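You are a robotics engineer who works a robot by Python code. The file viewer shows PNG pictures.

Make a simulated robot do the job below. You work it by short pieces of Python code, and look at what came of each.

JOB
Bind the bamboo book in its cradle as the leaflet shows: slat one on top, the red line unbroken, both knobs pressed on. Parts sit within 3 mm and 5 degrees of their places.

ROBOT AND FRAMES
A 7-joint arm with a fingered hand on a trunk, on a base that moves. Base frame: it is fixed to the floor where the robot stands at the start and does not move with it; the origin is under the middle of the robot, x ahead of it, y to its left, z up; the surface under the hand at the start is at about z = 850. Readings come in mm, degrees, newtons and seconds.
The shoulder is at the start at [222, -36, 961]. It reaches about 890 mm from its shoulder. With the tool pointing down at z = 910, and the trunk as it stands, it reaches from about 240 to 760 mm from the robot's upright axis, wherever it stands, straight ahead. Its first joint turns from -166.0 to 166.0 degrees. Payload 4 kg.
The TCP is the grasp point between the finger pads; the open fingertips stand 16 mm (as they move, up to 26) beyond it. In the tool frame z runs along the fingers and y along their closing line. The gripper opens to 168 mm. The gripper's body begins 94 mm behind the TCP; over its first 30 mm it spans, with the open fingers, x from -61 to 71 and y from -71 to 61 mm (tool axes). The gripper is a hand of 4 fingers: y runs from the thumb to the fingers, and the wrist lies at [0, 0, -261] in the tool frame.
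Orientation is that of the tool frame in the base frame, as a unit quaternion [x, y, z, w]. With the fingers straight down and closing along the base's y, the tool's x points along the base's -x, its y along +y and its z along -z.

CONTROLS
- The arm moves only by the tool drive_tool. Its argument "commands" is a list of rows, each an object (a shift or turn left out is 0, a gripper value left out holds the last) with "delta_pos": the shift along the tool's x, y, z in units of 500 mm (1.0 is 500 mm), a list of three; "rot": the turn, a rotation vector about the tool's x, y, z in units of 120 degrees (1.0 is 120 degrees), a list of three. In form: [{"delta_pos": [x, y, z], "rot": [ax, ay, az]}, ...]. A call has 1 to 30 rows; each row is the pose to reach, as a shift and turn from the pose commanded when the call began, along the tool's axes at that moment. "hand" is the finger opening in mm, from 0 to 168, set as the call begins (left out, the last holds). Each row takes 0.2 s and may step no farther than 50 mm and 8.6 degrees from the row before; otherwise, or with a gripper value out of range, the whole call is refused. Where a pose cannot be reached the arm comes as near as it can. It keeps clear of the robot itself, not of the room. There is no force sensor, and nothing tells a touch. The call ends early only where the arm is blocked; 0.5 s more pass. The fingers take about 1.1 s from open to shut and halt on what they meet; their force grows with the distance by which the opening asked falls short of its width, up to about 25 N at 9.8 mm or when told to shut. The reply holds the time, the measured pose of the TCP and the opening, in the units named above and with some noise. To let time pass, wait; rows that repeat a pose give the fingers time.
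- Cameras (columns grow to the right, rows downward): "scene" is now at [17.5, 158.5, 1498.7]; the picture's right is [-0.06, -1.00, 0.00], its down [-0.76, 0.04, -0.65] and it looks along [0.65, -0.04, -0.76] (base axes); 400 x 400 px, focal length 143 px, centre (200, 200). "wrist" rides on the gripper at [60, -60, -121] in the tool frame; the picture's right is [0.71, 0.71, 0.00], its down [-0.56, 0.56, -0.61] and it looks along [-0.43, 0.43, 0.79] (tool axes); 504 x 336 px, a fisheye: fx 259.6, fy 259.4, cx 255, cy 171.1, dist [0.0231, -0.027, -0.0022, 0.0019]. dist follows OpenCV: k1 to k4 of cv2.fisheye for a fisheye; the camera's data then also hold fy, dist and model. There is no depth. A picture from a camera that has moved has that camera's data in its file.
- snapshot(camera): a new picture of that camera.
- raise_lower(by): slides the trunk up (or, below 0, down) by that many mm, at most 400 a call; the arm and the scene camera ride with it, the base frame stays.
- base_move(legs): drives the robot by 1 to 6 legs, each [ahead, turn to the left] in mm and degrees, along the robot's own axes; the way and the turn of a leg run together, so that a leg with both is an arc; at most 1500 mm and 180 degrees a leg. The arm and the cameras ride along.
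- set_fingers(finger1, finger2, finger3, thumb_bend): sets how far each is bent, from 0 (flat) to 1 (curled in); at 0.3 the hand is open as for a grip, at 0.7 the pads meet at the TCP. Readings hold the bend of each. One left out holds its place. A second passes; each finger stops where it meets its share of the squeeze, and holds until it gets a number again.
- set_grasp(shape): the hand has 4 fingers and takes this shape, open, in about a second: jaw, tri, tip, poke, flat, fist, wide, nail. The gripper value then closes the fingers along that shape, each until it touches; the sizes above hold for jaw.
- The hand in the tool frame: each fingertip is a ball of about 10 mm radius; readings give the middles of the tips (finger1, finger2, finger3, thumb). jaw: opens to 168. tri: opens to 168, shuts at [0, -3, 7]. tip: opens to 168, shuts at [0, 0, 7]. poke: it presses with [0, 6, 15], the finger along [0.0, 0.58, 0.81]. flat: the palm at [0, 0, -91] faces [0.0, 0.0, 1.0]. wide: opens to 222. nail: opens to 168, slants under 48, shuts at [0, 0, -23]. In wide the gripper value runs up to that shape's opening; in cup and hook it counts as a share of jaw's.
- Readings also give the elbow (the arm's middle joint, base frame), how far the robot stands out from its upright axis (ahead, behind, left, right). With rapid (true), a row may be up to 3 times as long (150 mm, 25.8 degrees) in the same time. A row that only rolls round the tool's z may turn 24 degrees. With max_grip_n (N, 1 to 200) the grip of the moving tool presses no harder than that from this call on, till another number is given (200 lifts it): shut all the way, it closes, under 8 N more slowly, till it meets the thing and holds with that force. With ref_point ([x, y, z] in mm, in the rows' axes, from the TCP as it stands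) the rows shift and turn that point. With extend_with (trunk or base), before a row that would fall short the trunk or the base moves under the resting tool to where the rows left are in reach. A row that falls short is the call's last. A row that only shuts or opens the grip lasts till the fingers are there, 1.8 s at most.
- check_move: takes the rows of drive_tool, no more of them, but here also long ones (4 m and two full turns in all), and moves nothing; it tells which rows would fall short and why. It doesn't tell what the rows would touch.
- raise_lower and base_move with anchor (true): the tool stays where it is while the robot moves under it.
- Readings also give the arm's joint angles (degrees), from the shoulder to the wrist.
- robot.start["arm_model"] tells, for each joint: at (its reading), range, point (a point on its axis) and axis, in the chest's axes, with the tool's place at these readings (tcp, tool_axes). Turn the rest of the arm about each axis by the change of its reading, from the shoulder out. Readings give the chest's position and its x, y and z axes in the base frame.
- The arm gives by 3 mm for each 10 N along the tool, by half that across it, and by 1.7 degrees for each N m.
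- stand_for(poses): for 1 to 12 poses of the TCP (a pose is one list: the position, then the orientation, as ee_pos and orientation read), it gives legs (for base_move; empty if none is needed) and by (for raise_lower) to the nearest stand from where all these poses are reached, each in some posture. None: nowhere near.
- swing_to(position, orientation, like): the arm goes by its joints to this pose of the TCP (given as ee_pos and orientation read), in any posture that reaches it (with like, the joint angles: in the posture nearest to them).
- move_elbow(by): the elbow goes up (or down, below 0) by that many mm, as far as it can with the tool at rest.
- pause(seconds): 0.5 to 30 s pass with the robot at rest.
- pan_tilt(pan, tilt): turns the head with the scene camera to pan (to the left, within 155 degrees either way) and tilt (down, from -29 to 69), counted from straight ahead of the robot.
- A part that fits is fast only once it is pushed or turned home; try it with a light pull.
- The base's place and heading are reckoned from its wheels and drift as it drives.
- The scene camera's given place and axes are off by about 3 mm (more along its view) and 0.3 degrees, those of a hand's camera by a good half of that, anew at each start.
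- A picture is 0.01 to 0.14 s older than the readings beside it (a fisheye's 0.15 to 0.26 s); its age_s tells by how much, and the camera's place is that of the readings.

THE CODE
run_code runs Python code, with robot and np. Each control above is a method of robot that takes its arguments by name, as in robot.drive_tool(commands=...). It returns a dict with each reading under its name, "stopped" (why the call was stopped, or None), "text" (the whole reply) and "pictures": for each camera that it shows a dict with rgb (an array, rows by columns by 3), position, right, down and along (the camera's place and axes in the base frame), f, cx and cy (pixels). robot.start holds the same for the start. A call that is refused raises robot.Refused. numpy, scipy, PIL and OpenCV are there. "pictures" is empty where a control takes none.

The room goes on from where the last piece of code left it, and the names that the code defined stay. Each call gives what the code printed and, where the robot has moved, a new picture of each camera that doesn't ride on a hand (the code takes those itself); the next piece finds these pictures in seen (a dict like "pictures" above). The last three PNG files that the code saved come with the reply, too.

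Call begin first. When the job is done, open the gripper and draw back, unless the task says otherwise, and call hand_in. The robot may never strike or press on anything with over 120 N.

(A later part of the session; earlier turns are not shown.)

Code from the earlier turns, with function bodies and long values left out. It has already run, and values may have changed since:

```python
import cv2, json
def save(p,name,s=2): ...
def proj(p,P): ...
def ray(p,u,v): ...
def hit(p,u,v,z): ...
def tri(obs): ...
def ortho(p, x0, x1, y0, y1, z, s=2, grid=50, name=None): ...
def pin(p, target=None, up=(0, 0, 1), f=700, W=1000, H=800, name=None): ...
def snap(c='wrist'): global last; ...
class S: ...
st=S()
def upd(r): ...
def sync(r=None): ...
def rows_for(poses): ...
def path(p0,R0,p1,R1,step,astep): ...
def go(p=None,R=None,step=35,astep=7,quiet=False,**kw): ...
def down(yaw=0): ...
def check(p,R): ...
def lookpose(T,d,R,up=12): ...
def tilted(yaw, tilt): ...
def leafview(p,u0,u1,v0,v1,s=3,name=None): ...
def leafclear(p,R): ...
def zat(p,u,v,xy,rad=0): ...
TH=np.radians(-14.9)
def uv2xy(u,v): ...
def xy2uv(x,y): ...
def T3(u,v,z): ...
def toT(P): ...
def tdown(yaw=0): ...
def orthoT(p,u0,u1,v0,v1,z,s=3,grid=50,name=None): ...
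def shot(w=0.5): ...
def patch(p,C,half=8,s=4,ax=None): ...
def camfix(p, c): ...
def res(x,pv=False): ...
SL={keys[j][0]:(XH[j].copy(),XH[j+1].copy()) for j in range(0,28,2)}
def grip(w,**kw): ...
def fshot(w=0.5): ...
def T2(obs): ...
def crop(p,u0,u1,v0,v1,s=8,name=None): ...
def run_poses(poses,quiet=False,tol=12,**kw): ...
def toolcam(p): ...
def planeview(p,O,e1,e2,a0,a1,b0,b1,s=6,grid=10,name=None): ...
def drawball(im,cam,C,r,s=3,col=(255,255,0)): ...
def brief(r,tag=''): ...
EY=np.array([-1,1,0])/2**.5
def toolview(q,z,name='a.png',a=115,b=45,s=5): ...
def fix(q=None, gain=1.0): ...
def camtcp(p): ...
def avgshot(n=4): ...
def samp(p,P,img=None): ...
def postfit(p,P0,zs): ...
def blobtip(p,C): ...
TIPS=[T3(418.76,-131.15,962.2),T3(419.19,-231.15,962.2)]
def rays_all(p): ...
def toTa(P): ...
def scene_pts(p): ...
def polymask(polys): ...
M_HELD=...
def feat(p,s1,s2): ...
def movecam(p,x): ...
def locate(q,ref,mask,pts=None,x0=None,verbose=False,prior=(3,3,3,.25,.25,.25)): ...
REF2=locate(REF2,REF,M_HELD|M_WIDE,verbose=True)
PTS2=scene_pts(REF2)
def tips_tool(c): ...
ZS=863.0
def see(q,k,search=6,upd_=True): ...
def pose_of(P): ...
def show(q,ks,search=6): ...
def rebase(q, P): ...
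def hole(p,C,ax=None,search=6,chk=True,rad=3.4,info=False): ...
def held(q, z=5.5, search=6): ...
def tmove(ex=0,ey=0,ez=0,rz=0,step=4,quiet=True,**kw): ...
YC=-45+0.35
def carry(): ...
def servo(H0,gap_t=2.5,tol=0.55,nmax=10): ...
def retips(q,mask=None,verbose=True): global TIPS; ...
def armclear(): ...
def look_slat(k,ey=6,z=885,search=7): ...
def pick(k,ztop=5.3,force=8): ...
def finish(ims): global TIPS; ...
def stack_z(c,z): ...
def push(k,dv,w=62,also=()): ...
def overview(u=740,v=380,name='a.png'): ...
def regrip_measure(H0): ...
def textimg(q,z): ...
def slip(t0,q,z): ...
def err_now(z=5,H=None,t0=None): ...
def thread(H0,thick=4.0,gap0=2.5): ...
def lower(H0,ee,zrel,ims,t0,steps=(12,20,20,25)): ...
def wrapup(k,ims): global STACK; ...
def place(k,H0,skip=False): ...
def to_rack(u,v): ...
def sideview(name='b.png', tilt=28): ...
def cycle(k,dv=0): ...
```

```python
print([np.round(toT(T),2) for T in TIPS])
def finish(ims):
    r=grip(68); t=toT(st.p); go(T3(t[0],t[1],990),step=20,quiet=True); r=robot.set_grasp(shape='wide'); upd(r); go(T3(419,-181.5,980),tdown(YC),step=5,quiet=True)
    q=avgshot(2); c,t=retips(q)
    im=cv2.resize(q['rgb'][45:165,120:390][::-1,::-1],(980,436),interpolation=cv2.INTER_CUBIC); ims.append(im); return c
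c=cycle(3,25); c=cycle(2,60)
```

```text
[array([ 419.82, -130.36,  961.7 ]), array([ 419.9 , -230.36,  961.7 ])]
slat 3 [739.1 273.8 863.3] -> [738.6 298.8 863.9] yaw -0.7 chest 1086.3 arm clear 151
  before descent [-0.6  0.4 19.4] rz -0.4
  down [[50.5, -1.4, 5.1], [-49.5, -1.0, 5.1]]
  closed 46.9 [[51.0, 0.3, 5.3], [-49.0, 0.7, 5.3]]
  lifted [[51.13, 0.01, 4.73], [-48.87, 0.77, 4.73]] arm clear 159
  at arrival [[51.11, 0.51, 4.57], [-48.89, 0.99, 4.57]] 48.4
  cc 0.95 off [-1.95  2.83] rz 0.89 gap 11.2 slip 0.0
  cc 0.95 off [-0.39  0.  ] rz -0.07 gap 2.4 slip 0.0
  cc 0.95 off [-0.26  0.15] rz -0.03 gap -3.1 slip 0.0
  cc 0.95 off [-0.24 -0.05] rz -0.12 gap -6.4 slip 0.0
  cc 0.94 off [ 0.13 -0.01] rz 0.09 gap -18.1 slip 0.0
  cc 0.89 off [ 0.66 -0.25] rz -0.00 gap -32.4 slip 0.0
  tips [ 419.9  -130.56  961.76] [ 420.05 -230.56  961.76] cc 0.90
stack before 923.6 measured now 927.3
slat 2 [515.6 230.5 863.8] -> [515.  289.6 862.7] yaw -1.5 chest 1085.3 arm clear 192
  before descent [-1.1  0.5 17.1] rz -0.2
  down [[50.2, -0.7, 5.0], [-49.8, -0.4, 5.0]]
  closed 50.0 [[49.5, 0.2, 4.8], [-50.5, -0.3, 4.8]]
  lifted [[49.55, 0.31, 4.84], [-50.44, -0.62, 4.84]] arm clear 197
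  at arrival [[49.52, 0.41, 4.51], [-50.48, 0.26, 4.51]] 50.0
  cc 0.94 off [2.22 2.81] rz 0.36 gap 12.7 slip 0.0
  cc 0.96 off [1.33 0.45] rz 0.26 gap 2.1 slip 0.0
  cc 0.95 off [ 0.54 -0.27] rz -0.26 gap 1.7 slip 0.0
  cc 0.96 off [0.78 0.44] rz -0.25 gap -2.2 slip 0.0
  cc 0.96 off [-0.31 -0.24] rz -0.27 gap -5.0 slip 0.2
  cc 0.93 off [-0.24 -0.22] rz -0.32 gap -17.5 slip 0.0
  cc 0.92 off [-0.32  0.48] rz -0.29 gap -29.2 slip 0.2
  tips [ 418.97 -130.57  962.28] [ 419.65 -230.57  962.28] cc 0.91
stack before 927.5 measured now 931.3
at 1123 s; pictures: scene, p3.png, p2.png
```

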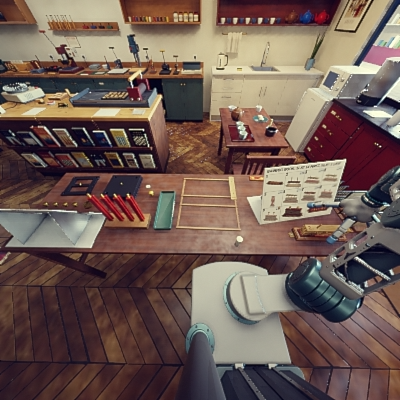

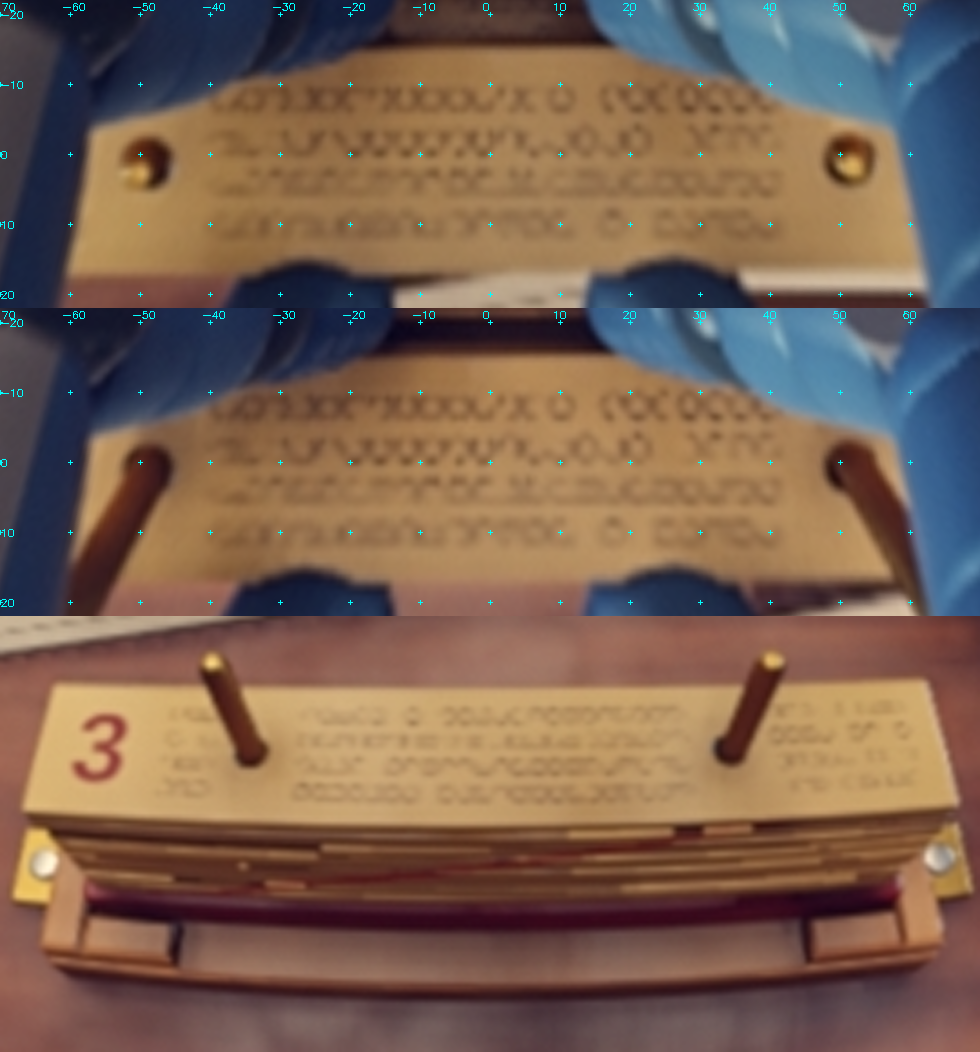

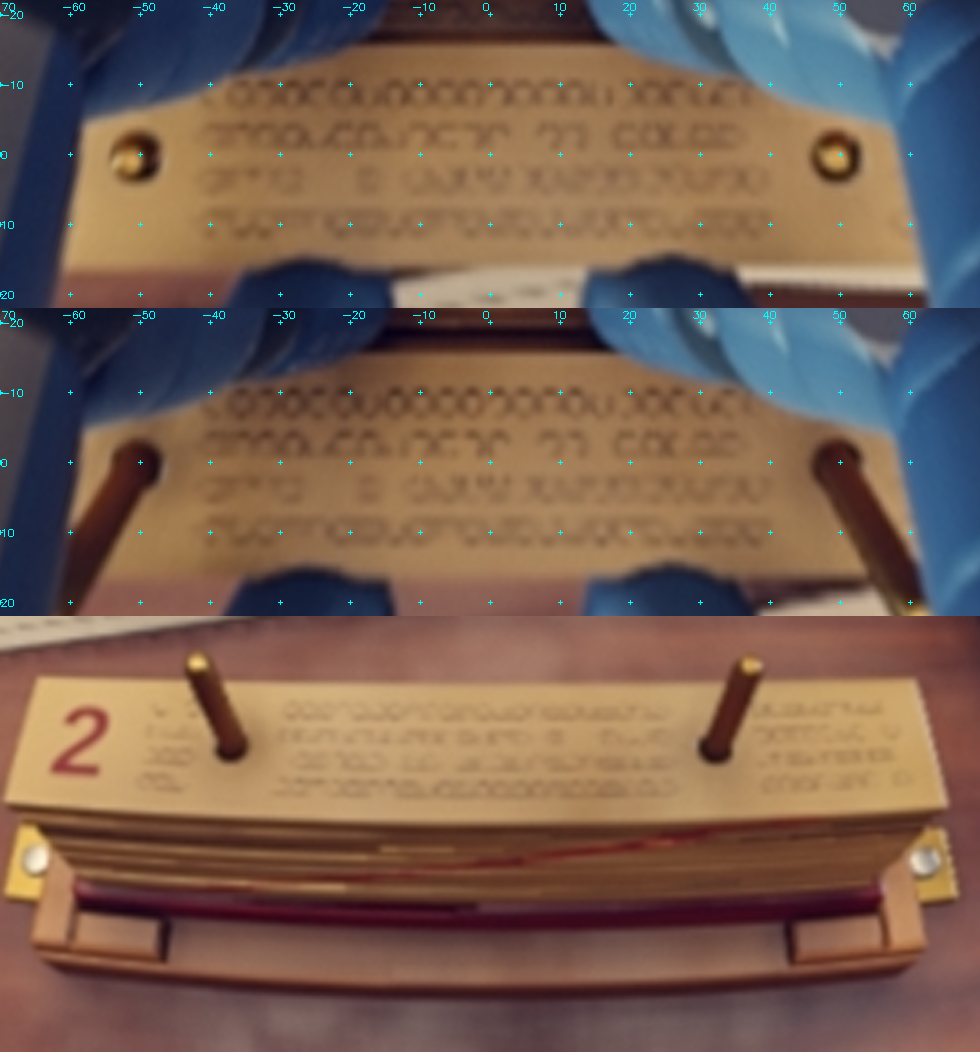

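```python
TIPS=[T3(419.4,-130.5,962.0),T3(419.8,-230.5,962.0)]
c=cycle(1,80)
```

```text
slat 1 [736.9 215.8 862.7] -> [738.3 296.2 863.1] yaw -1.6 chest 1086.1 arm clear 152
  before descent [-0.3 -0.5 18. ] rz -0.2
  down [[50.2, -1.1, 4.9], [-49.8, -0.8, 4.9]]
  closed 51.4 [[49.9, -0.0, 4.6], [-50.1, 0.3, 4.6]]
  lifted [[49.86, -0.18, 4.66], [-50.14, 0.28, 4.66]] arm clear 156
  at arrival None 0.0
Traceback (most recent call last):
  File "code79", line 3, in <module>
    c=cycle(1,80)
  File "code77", line 5, in cycle
    H0,q=pick(k,ztop=4.7,force=4); return place(k,H0)
                                          ~~~~~^^^^^^
  File "code64", line 48, in place
    H0=regrip_measure(H0); st.H0=H0
  File "code63", line 4, in regrip_measure
    if Hn is None: save(q,'w.png'); raise RuntimeError('no holes at arrival')
                                    ^^^^^^^^^^^^^^^^^^^^^^^^^^^^^^^^^^^^^^^^^
RuntimeError: no holes at arrival
at 1166 s; pictures: scene, w.png
```

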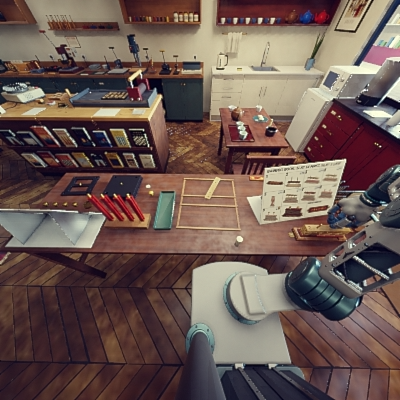

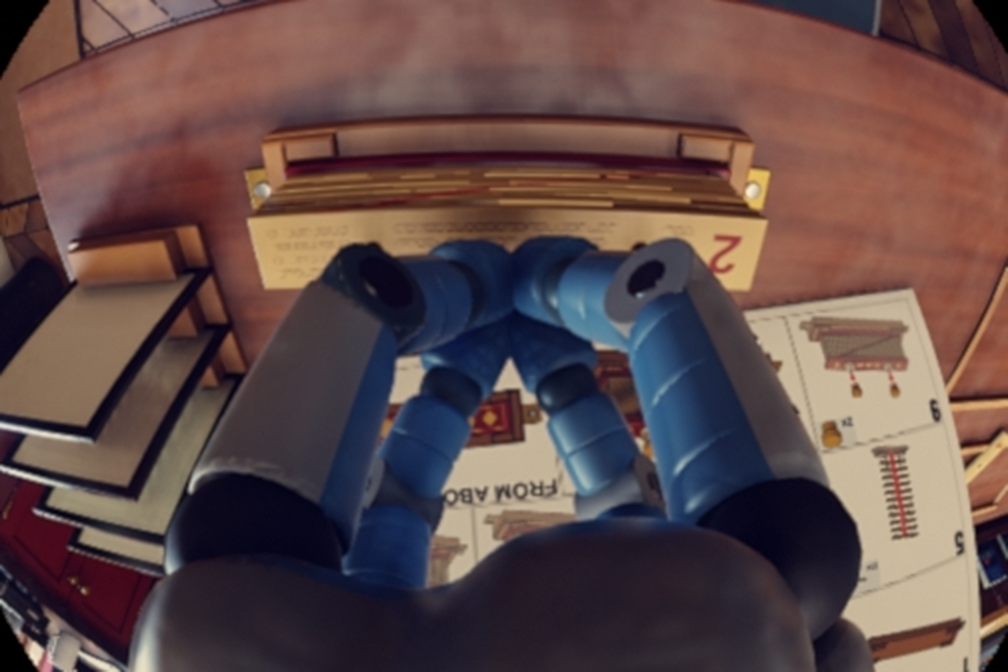

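```python
to_rack(720,330)
go(T3(730,320,980),quiet=True); r=robot.set_grasp(shape='wide'); upd(r); q=avgshot(2); save(q,'w.png'); orthoT(q,600,870,200,450,863,s=3.5,grid=20,name='a.png'); d1=q
```

```text
at 1180 s; pictures: scene, w.png, a.png
```

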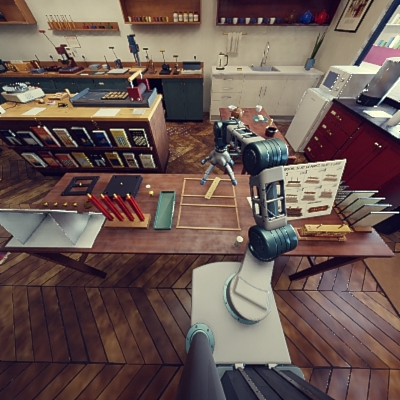

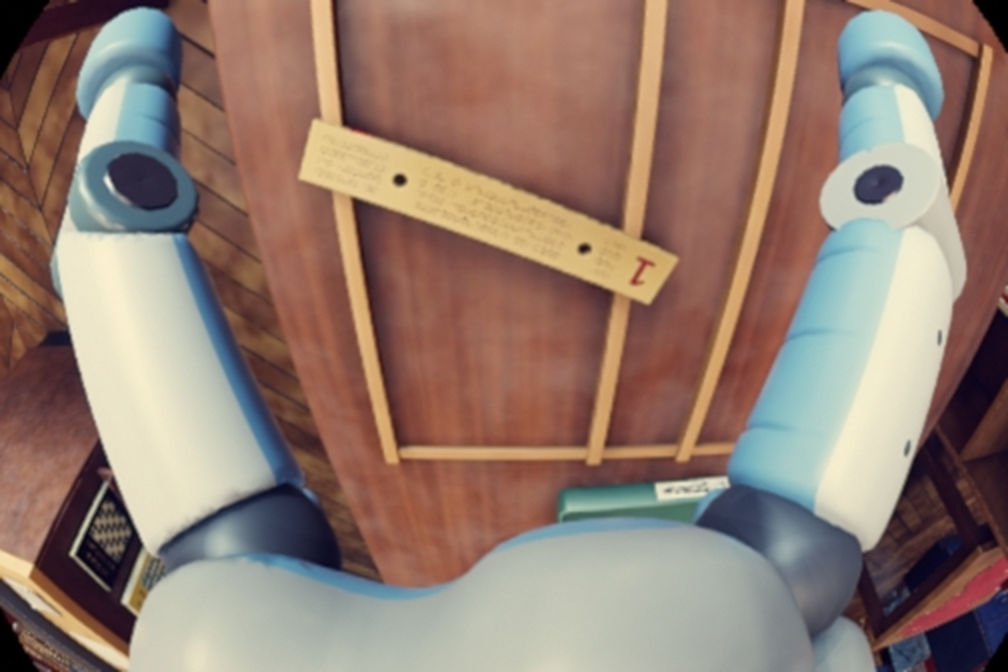

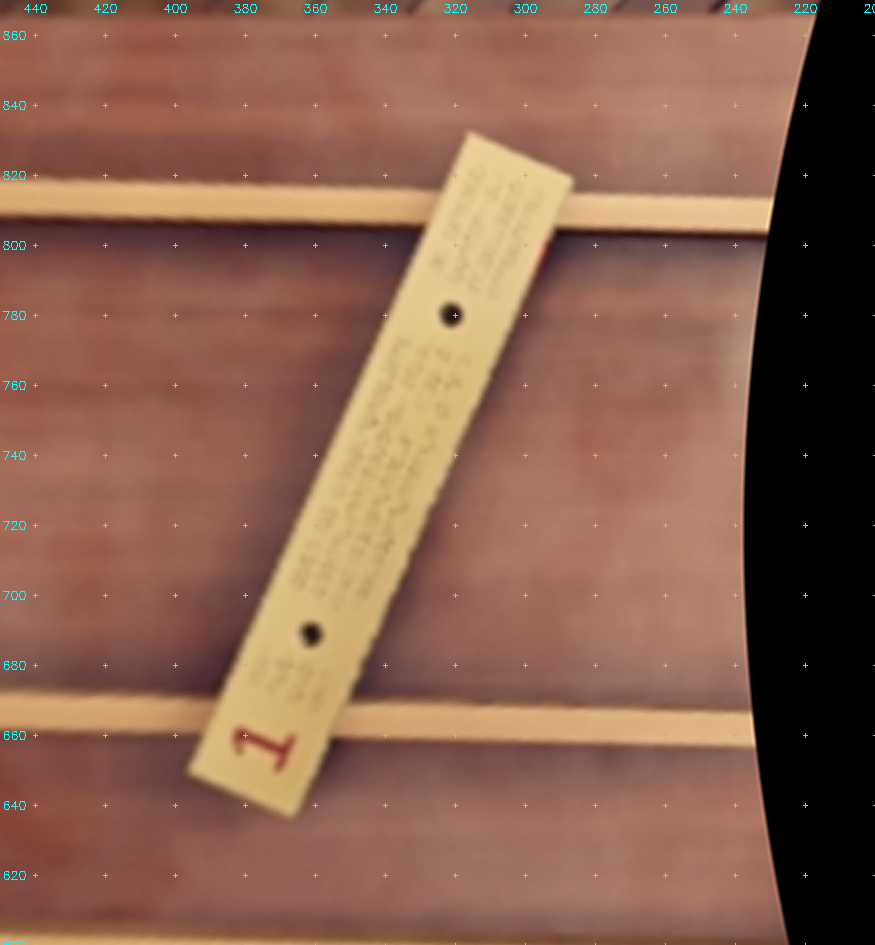

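```python
SL[1]=(T3(689,361,ZS),T3(780,321,ZS)); show(d1,[1])
r=robot.set_grasp(shape='jaw'); upd(r); grip(64,max_grip_n=5)
c,y=pose_of(SL[1]); Rk=tdown(45+y)
go(T3(c[0],c[1],905)-Rk.apply(EY*12),Rk,step=20,quiet=True); q=fshot(); fix(q)
go(T3(c[0],c[1],885)-Rk.apply(EY*5),Rk,step=8,quiet=True); q=fshot(); P=see(q,1); rebase(q,P); c,y=pose_of(P); print(c,y)
go(T3(c[0],c[1],881.5),tdown(45+y),step=4,quiet=True); q=fshot(); H=held(q,18.5); m=H.mean(0); print(np.round(H,1))
tmove(m[0]*.7,m[1]*.7,m[2]-4.2,step=4); q=fshot(); H=held(q,4.5); print(np.round(H,1))
r=grip(46,max_grip_n=5); q=fshot(); print(st.r['width'],np.round(held(q,4.5),1).tolist(),st.r['fingertips'])
go(st.p+[0,0,16],step=4,quiet=True); q=avgshot(2); H0=held(q,4.5); print(st.r['width'],np.round(H0,2).tolist(),st.r['fingertips']); toolview(q,4.5,a=80,b=30,s=7);
```

```text
1 [734.4 341.7 862.7] -23.63
[734.36948238 342.06708086 863.38209933] -23.75076281080821
[[ 50.7   0.4  19. ]
 [-49.3   0.2  19. ]]
[[ 50.6  -1.    5.2]
 [-49.4  -1.3   5.2]]
51.0 [[49.7, 0.3, 4.2], [-50.3, -0.1, 4.2]] [[32.6, 0.1, 6.2], [-0.1, 34.1, 5.4], [-32.2, -0.4, 7.2], [-0.1, -33.0, 5.7]]
51.1 [[49.56, 0.23, 4.33], [-50.44, -0.0, 4.33]] [[32.6, 0.1, 6.2], [-0.1, 32.3, 6.4], [-32.2, -0.4, 7.2], [-0.4, -34.2, 5.9]]
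at 1193 s; pictures: scene, a.png
```

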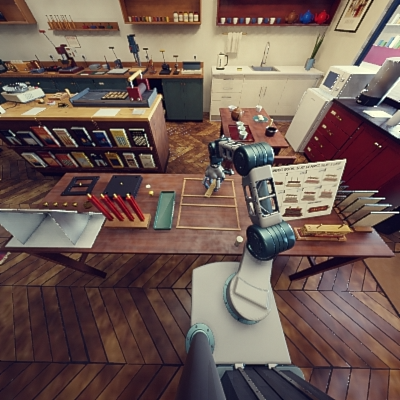

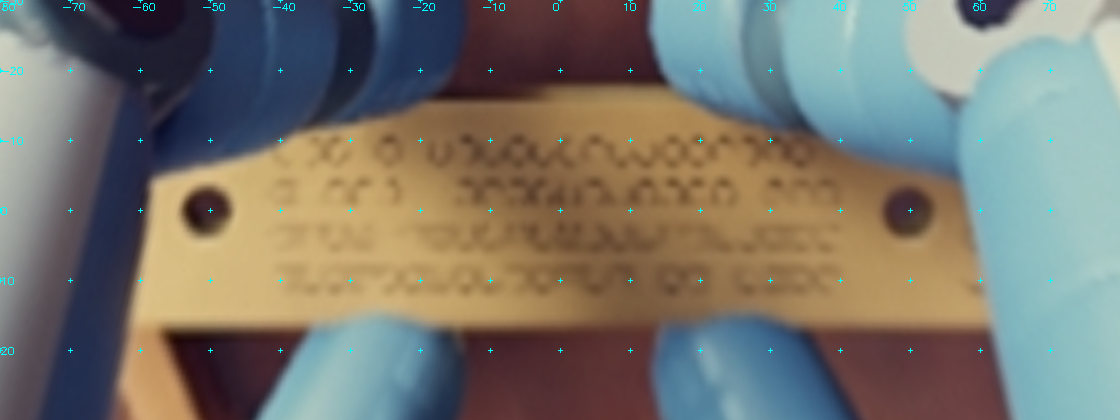

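```python
def okgrip(H0):
    q=fshot(0.5); H=held(q,H0[0,2]); print('  ',st.r['width'],None if H is None else np.round(H,1).tolist())
    if H is None or np.abs(H-H0).max()>2: save(q,'w.png'); raise RuntimeError('grip changed')
go(T3(600,350,895),step=15,quiet=True); okgrip(H0)
go(T3(520,350,900),tdown(YC),step=15,astep=5,quiet=True); okgrip(H0)
go(T3(470,300,960),step=12,quiet=True); go(T3(425,200,995),step=15,quiet=True); okgrip(H0)
go(T3(419,-181,993),step=20,quiet=True); q=fshot(); fix(q); go(T3(419,-181,983),step=5,quiet=True)
c=place(1,H0,skip=True)
```

```text
51.1 [[49.5, 0.4, 4.4], [-50.5, 0.0, 4.4]]
   50.4 [[49.5, 0.6, 4.5], [-50.5, 0.1, 4.5]]
   50.4 [[49.6, 0.7, 4.5], [-50.4, 0.2, 4.5]]
  at arrival [[49.72, 0.76, 4.36], [-50.28, 0.17, 4.36]] 50.5
  cc 0.94 off [-0.43  0.92] rz 0.17 gap 12.3 slip 0.0
  cc 0.96 off [-0.1  0.5] rz 0.12 gap 2.3 slip 0.0
  cc 0.94 off [0.26 0.25] rz 0.23 gap -2.7 slip 0.0
  cc 0.95 off [-0.54  0.26] rz 0.16 gap -5.5 slip 0.2
  cc 0.91 off [-0.32 -0.07] rz 0.12 gap -17.6 slip 0.0
  cc 0.93 off [0.43 0.86] rz 0.22 gap -25.2 slip 0.0
  tips [ 415.41 -130.61  965.8 ] [ 415.96 -230.61  965.8 ] cc 0.87
stack before 931.5 measured now 935.1
at 1223 s; pictures: scene, p1.png
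```

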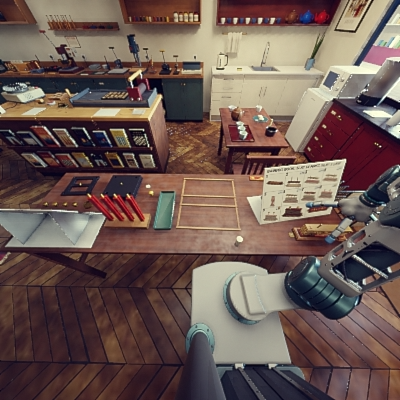

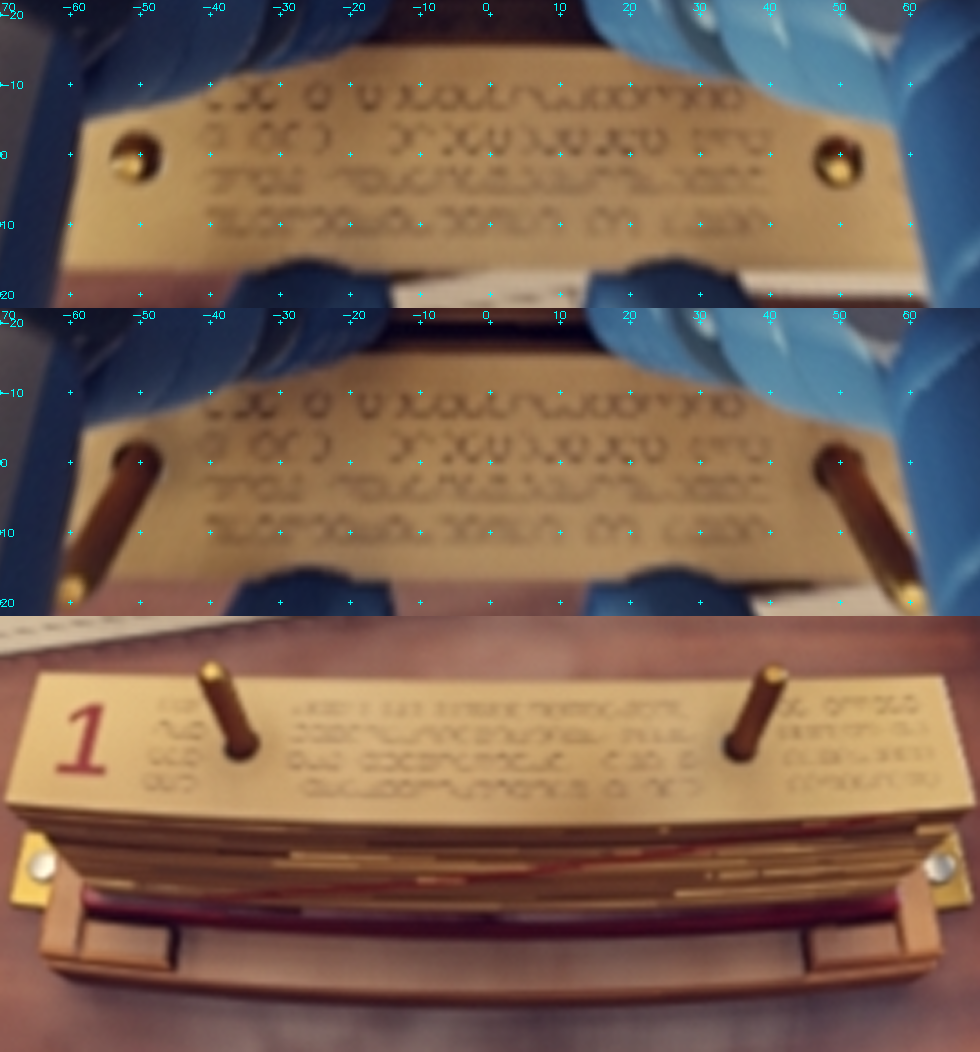

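```python
r=robot.set_grasp(shape='jaw'); upd(r); grip(56); go(T3(419,-181.5,982),step=3,quiet=True); q=avgshot(4); REF3=locate(q,REF2,M_HELD,PTS2,verbose=True)
go(T3(420,-181,1010),step=20,quiet=True); r=robot.set_grasp(shape='wide'); upd(r)
go(T3(420,290,1020),step=45,quiet=True); go(T3(560,500,1020),tdown(0),step=40,quiet=True); q=fshot(); fix(q)
check(T3(660,640,980),tdown(0))
go(T3(660,640,980),tdown(0)); w1=avgshot(3); save(w1,'w.png'); print(st.r['joint angles'])
orthoT(w1,640,800,690,820,852,s=6,grid=10,name='a.png');
```

```text
corr [-0.05  0.9  -0.93 -0.06 -0.15 -0.01] cc 0.946 n 21262 sd [0.06 0.05 0.06 0.01 0.01 0.  ]
every row is in reach
fingertips at the last pose, as now bent (base frame): [[682.0, 479.0, 991.0], [831.0, 566.0, 992.0], [917.0, 416.0, 990.0], [768.0, 332.0, 991.0]]
 t 1236.3 uvz [657.7 637.1 979.6] err [-2.3 -2.9 -0.4] rot err [0.1 0.5 0.2] w 220.6 chest z 1085.5 stop None
[-9.3, -34.9, 44.7, 53.6, -2.0, 81.9, -42.9]
at 1237 s; pictures: scene, w.png, a.png
```

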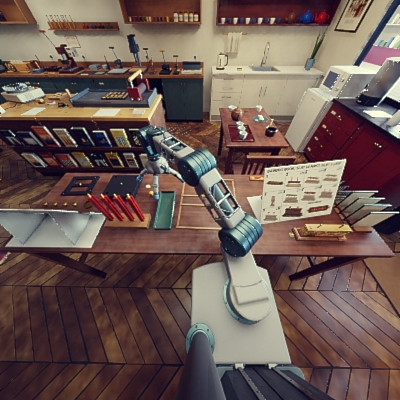

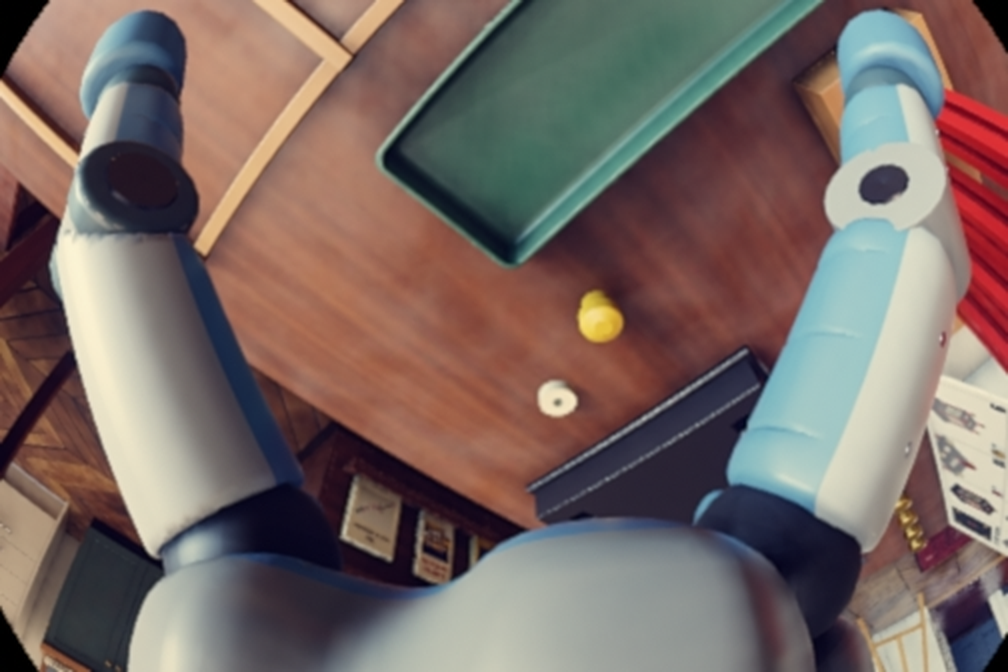

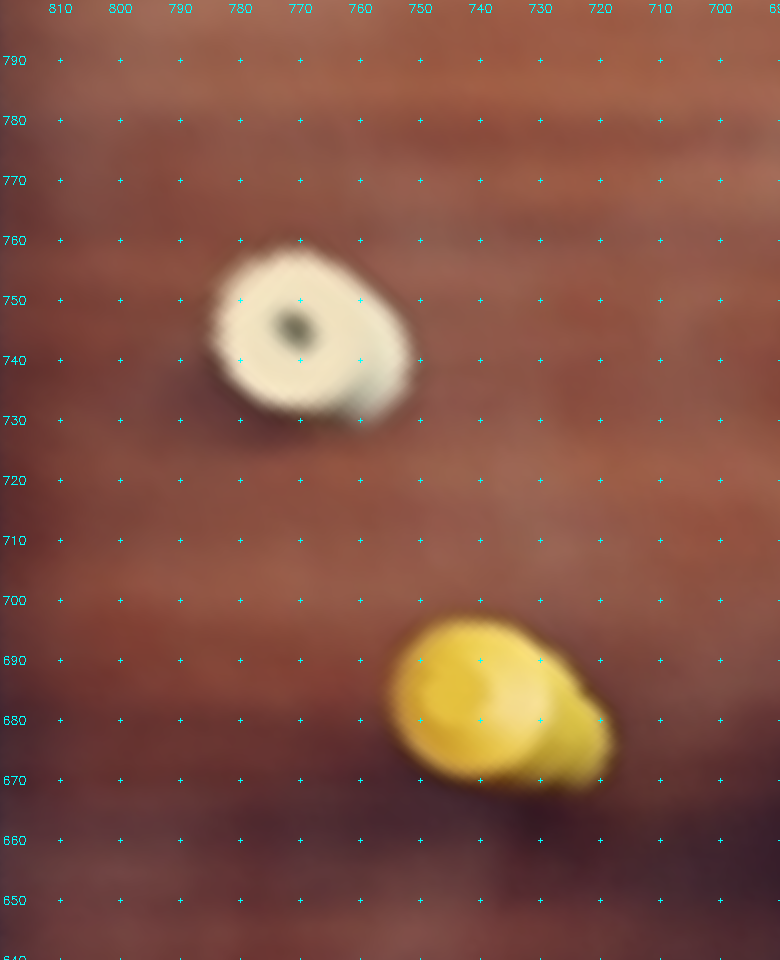

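```python
go(T3(560,450,1080),tdown(-20),quiet=True); r=robot.set_grasp(shape='jaw'); upd(r); grip(62)
go(T3(470,260,1180),tdown(-45),quiet=True)
r=robot.raise_lower(by=st.r['trunk travel left (down, up)'][1]); sync(r); print(r['text'])
def bpose(r=None):
    r=r or st.r; x,y,h=r['robot x, y, heading']; return (*np.round(xy2uv(x,y)),round(h-np.degrees(TH),1))
print(bpose())
r=robot.base_move(legs=[[-115,0]]); sync(r); print(bpose(),r['stopped'])
u,v,h=bpose()
r=robot.base_move(legs=[[0,-90-h]]); sync(r); print(bpose(),r['stopped'],r['stands out'])
r=robot.pan_tilt(pan=0,tilt=50); upd(r); s_=snap('scene'); save(s_,'s.png',3)
```

```text
t: 1244.6
ee_pos: [520.0, 125.2, 1199.6]
orientation: [0.5, 0.866, 0.001, 0.0]
width: 61.6
shape: jaw
bend: [0.55, 0.55, 0.55, 0.55]
fingertips: [[41.5, -0.7, 7.0], [-0.1, 39.8, 6.7], [-40.1, 0.2, 7.1], [-0.2, -40.9, 7.2]]
joint angles: [36.4, -63.5, -20.6, 97.4, 0.4, 103.1, -17.1]
elbow: [254.3, 61.3, 1360.8]
trunk travel left (down, up): [-590.0, 0.0]
robot x, y, heading: [146.0, 215.2, -13.8]
stands out: [452.0, 264.0, 267.0, 267.0]
chest position: [147.7, 219.6, 1102.9]
chest axes: [[0.9711, -0.2385, -0.0001], [0.2385, 0.9711, 0.0], [0.0001, 0.0, 1.0]]
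head pan, tilt: [-0.1, 52.1]
(np.float64(86.0), np.float64(246.0), np.float64(1.1))
(np.float64(-29.0), np.float64(250.0), np.float64(1.2)) None
(np.float64(-26.0), np.float64(245.0), np.float64(-87.6)) None [451.0, 255.0, 267.0, 267.0]
at 1252 s; pictures: scene, s.png
```

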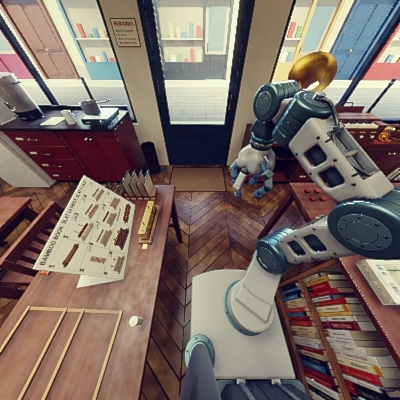

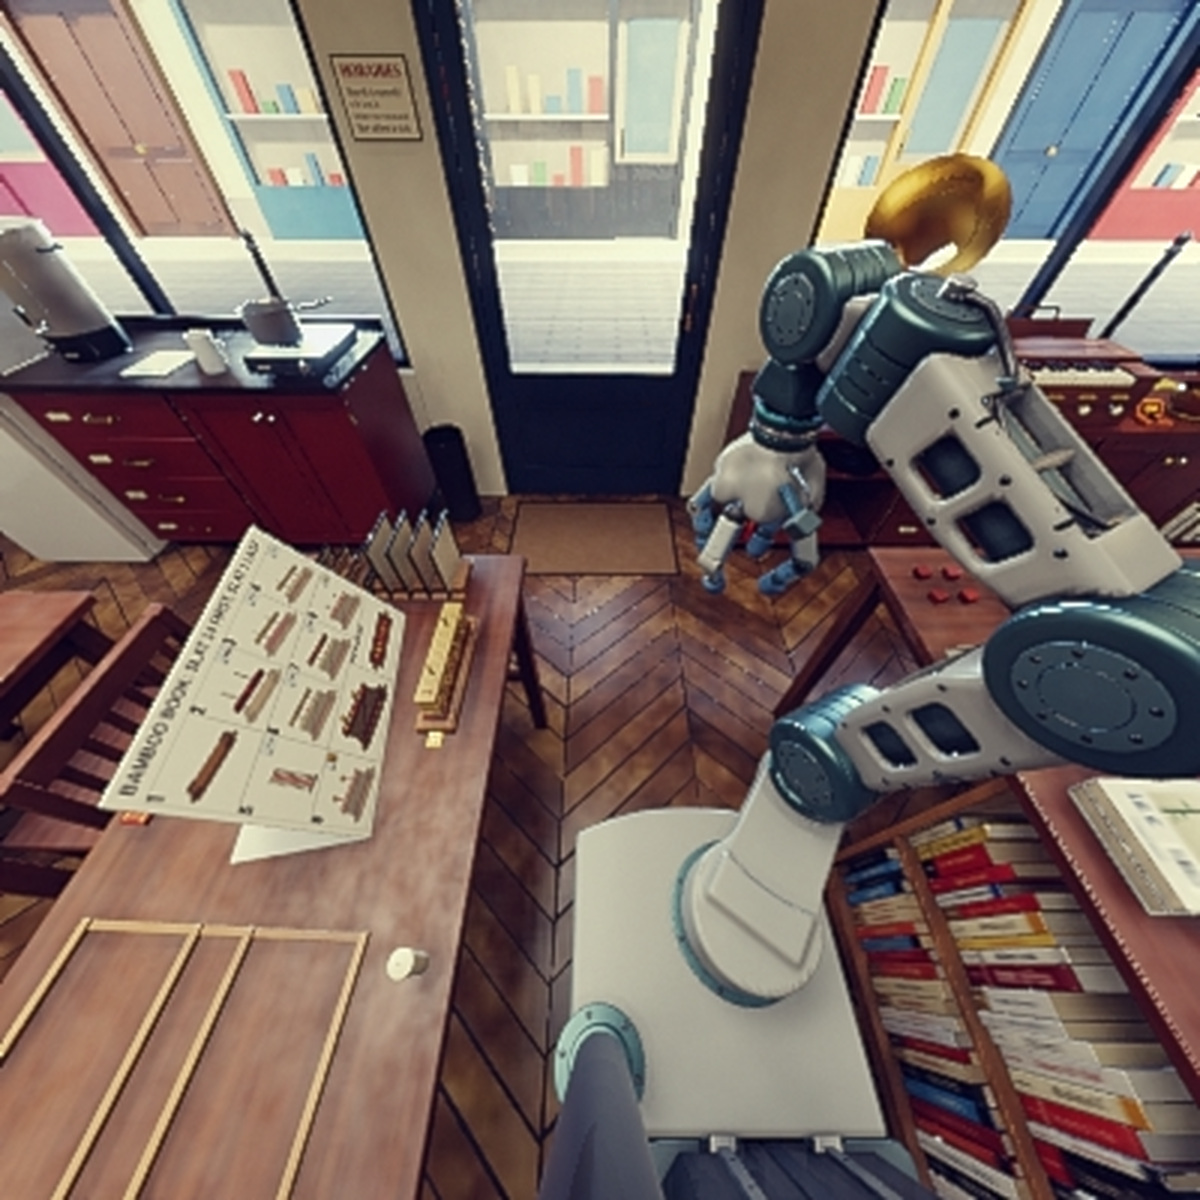

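```python
def drive_to(u,v,back=False):
    u0,v0,h=bpose(); a=np.degrees(np.arctan2(v-v0,u-u0)); d=np.hypot(u-u0,v-v0)
    if back: a+=180; d=-d
    t=(a-h+180)%360-180; r=robot.base_move(legs=[[0,t],[d,0]]); sync(r); print(bpose(),r['stopped'])
    if r['stopped']: print(r['text']); raise RuntimeError('base stopped')
def turn_to(H):
    h=bpose()[2]; r=robot.base_move(legs=[[0,(H-h+180)%360-180]]); sync(r); print(bpose(),r['stopped'])
    if r['stopped']: print(r['text']); raise RuntimeError('base stopped')
drive_to(-50,-200); 
s_=snap('scene'); orthoT(s_,-700,1300,-1900,100,0,s=0.45,grid=200,name='a.png')
drive_to(-50,-900)
r=robot.pan_tilt(pan=90,tilt=50); upd(r); s_=snap('scene'); save(s_,'s.png',3); orthoT(s_,-300,1700,-1900,100,0,s=0.45,grid=200,name='b.png');
```

```text
(np.float64(-51.0), np.float64(-188.0), np.float64(-92.9)) None
(np.float64(-46.0), np.float64(-909.0), np.float64(-89.3)) None
at 1261 s; pictures: scene, a.png, s.png, b.png
```

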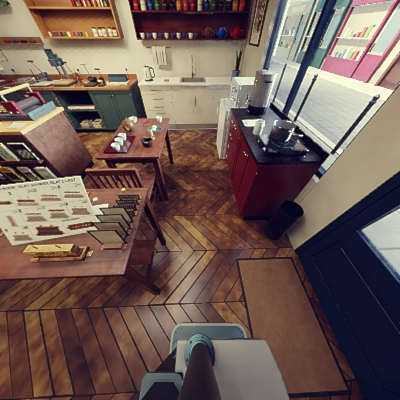

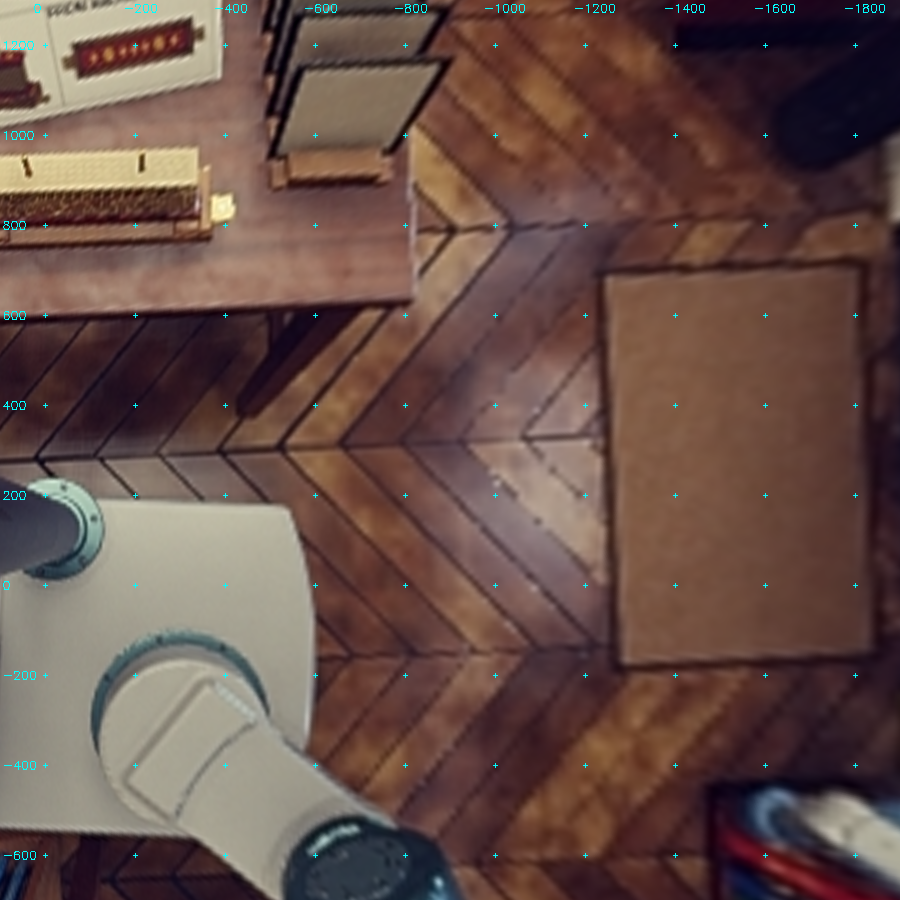

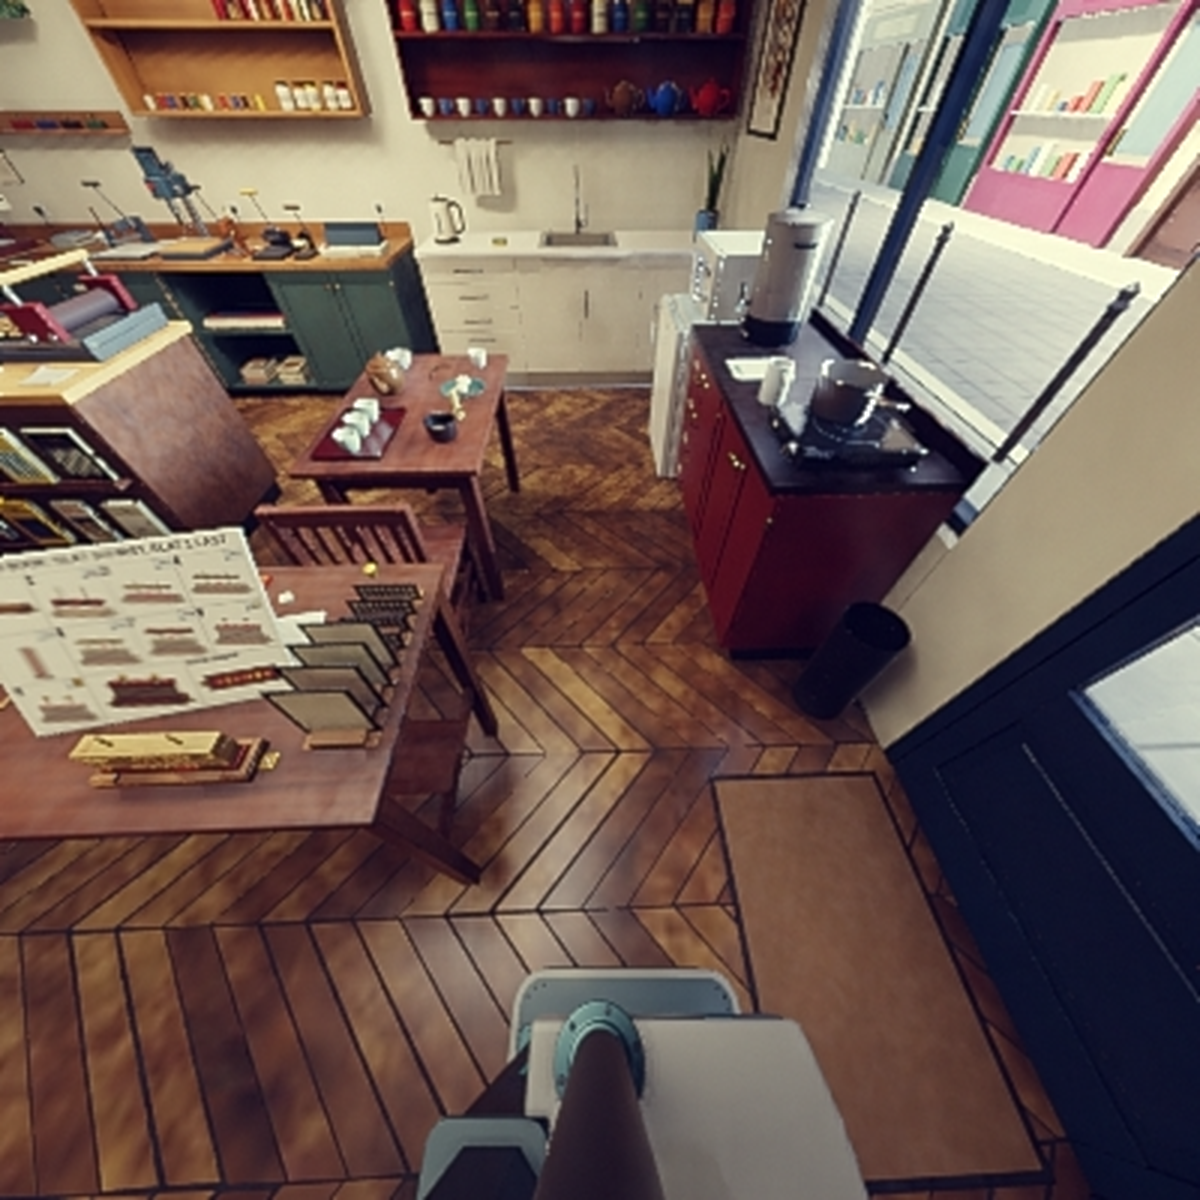

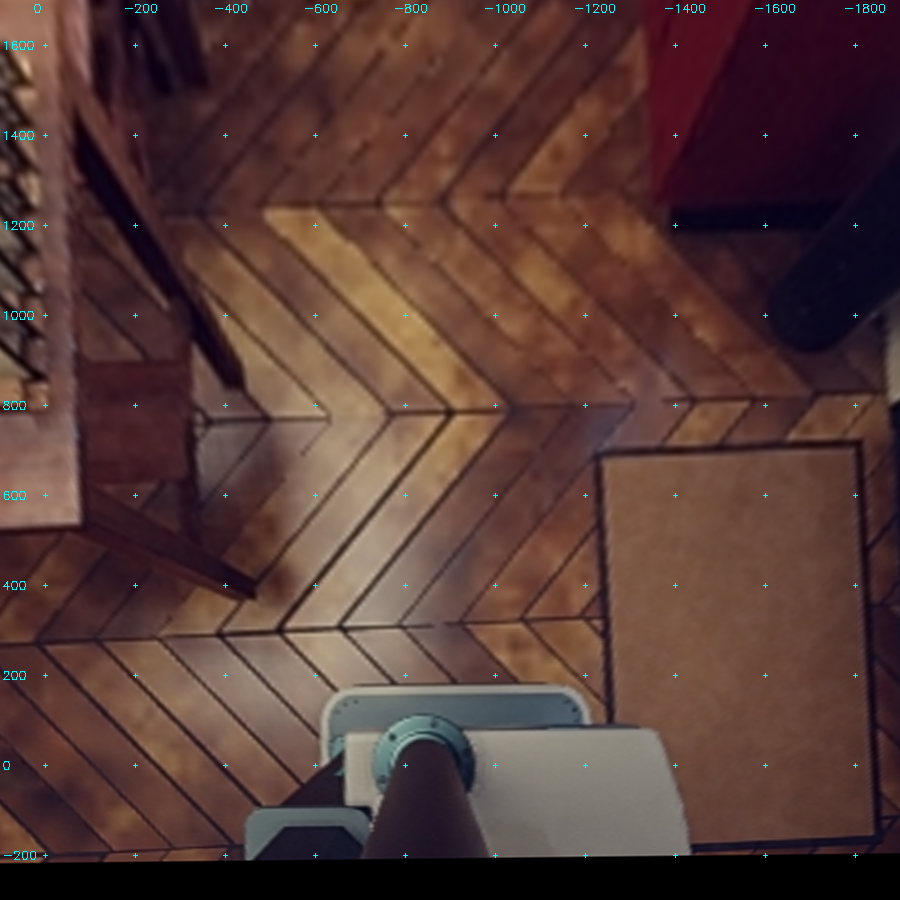

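```python
r=robot.pan_tilt(pan=0,tilt=52); upd(r)
drive_to(650,-900); turn_to(92)
s_=snap('scene'); save(s_,'s.png',3); orthoT(s_,250,1000,-650,150,850,s=1.3,grid=50,name='a.png'); sE=s_
```

```text
(np.float64(664.0), np.float64(-908.0), np.float64(0.1)) None
(np.float64(664.0), np.float64(-907.0), np.float64(91.1)) None
at 1275 s; pictures: scene, s.png, a.png
```

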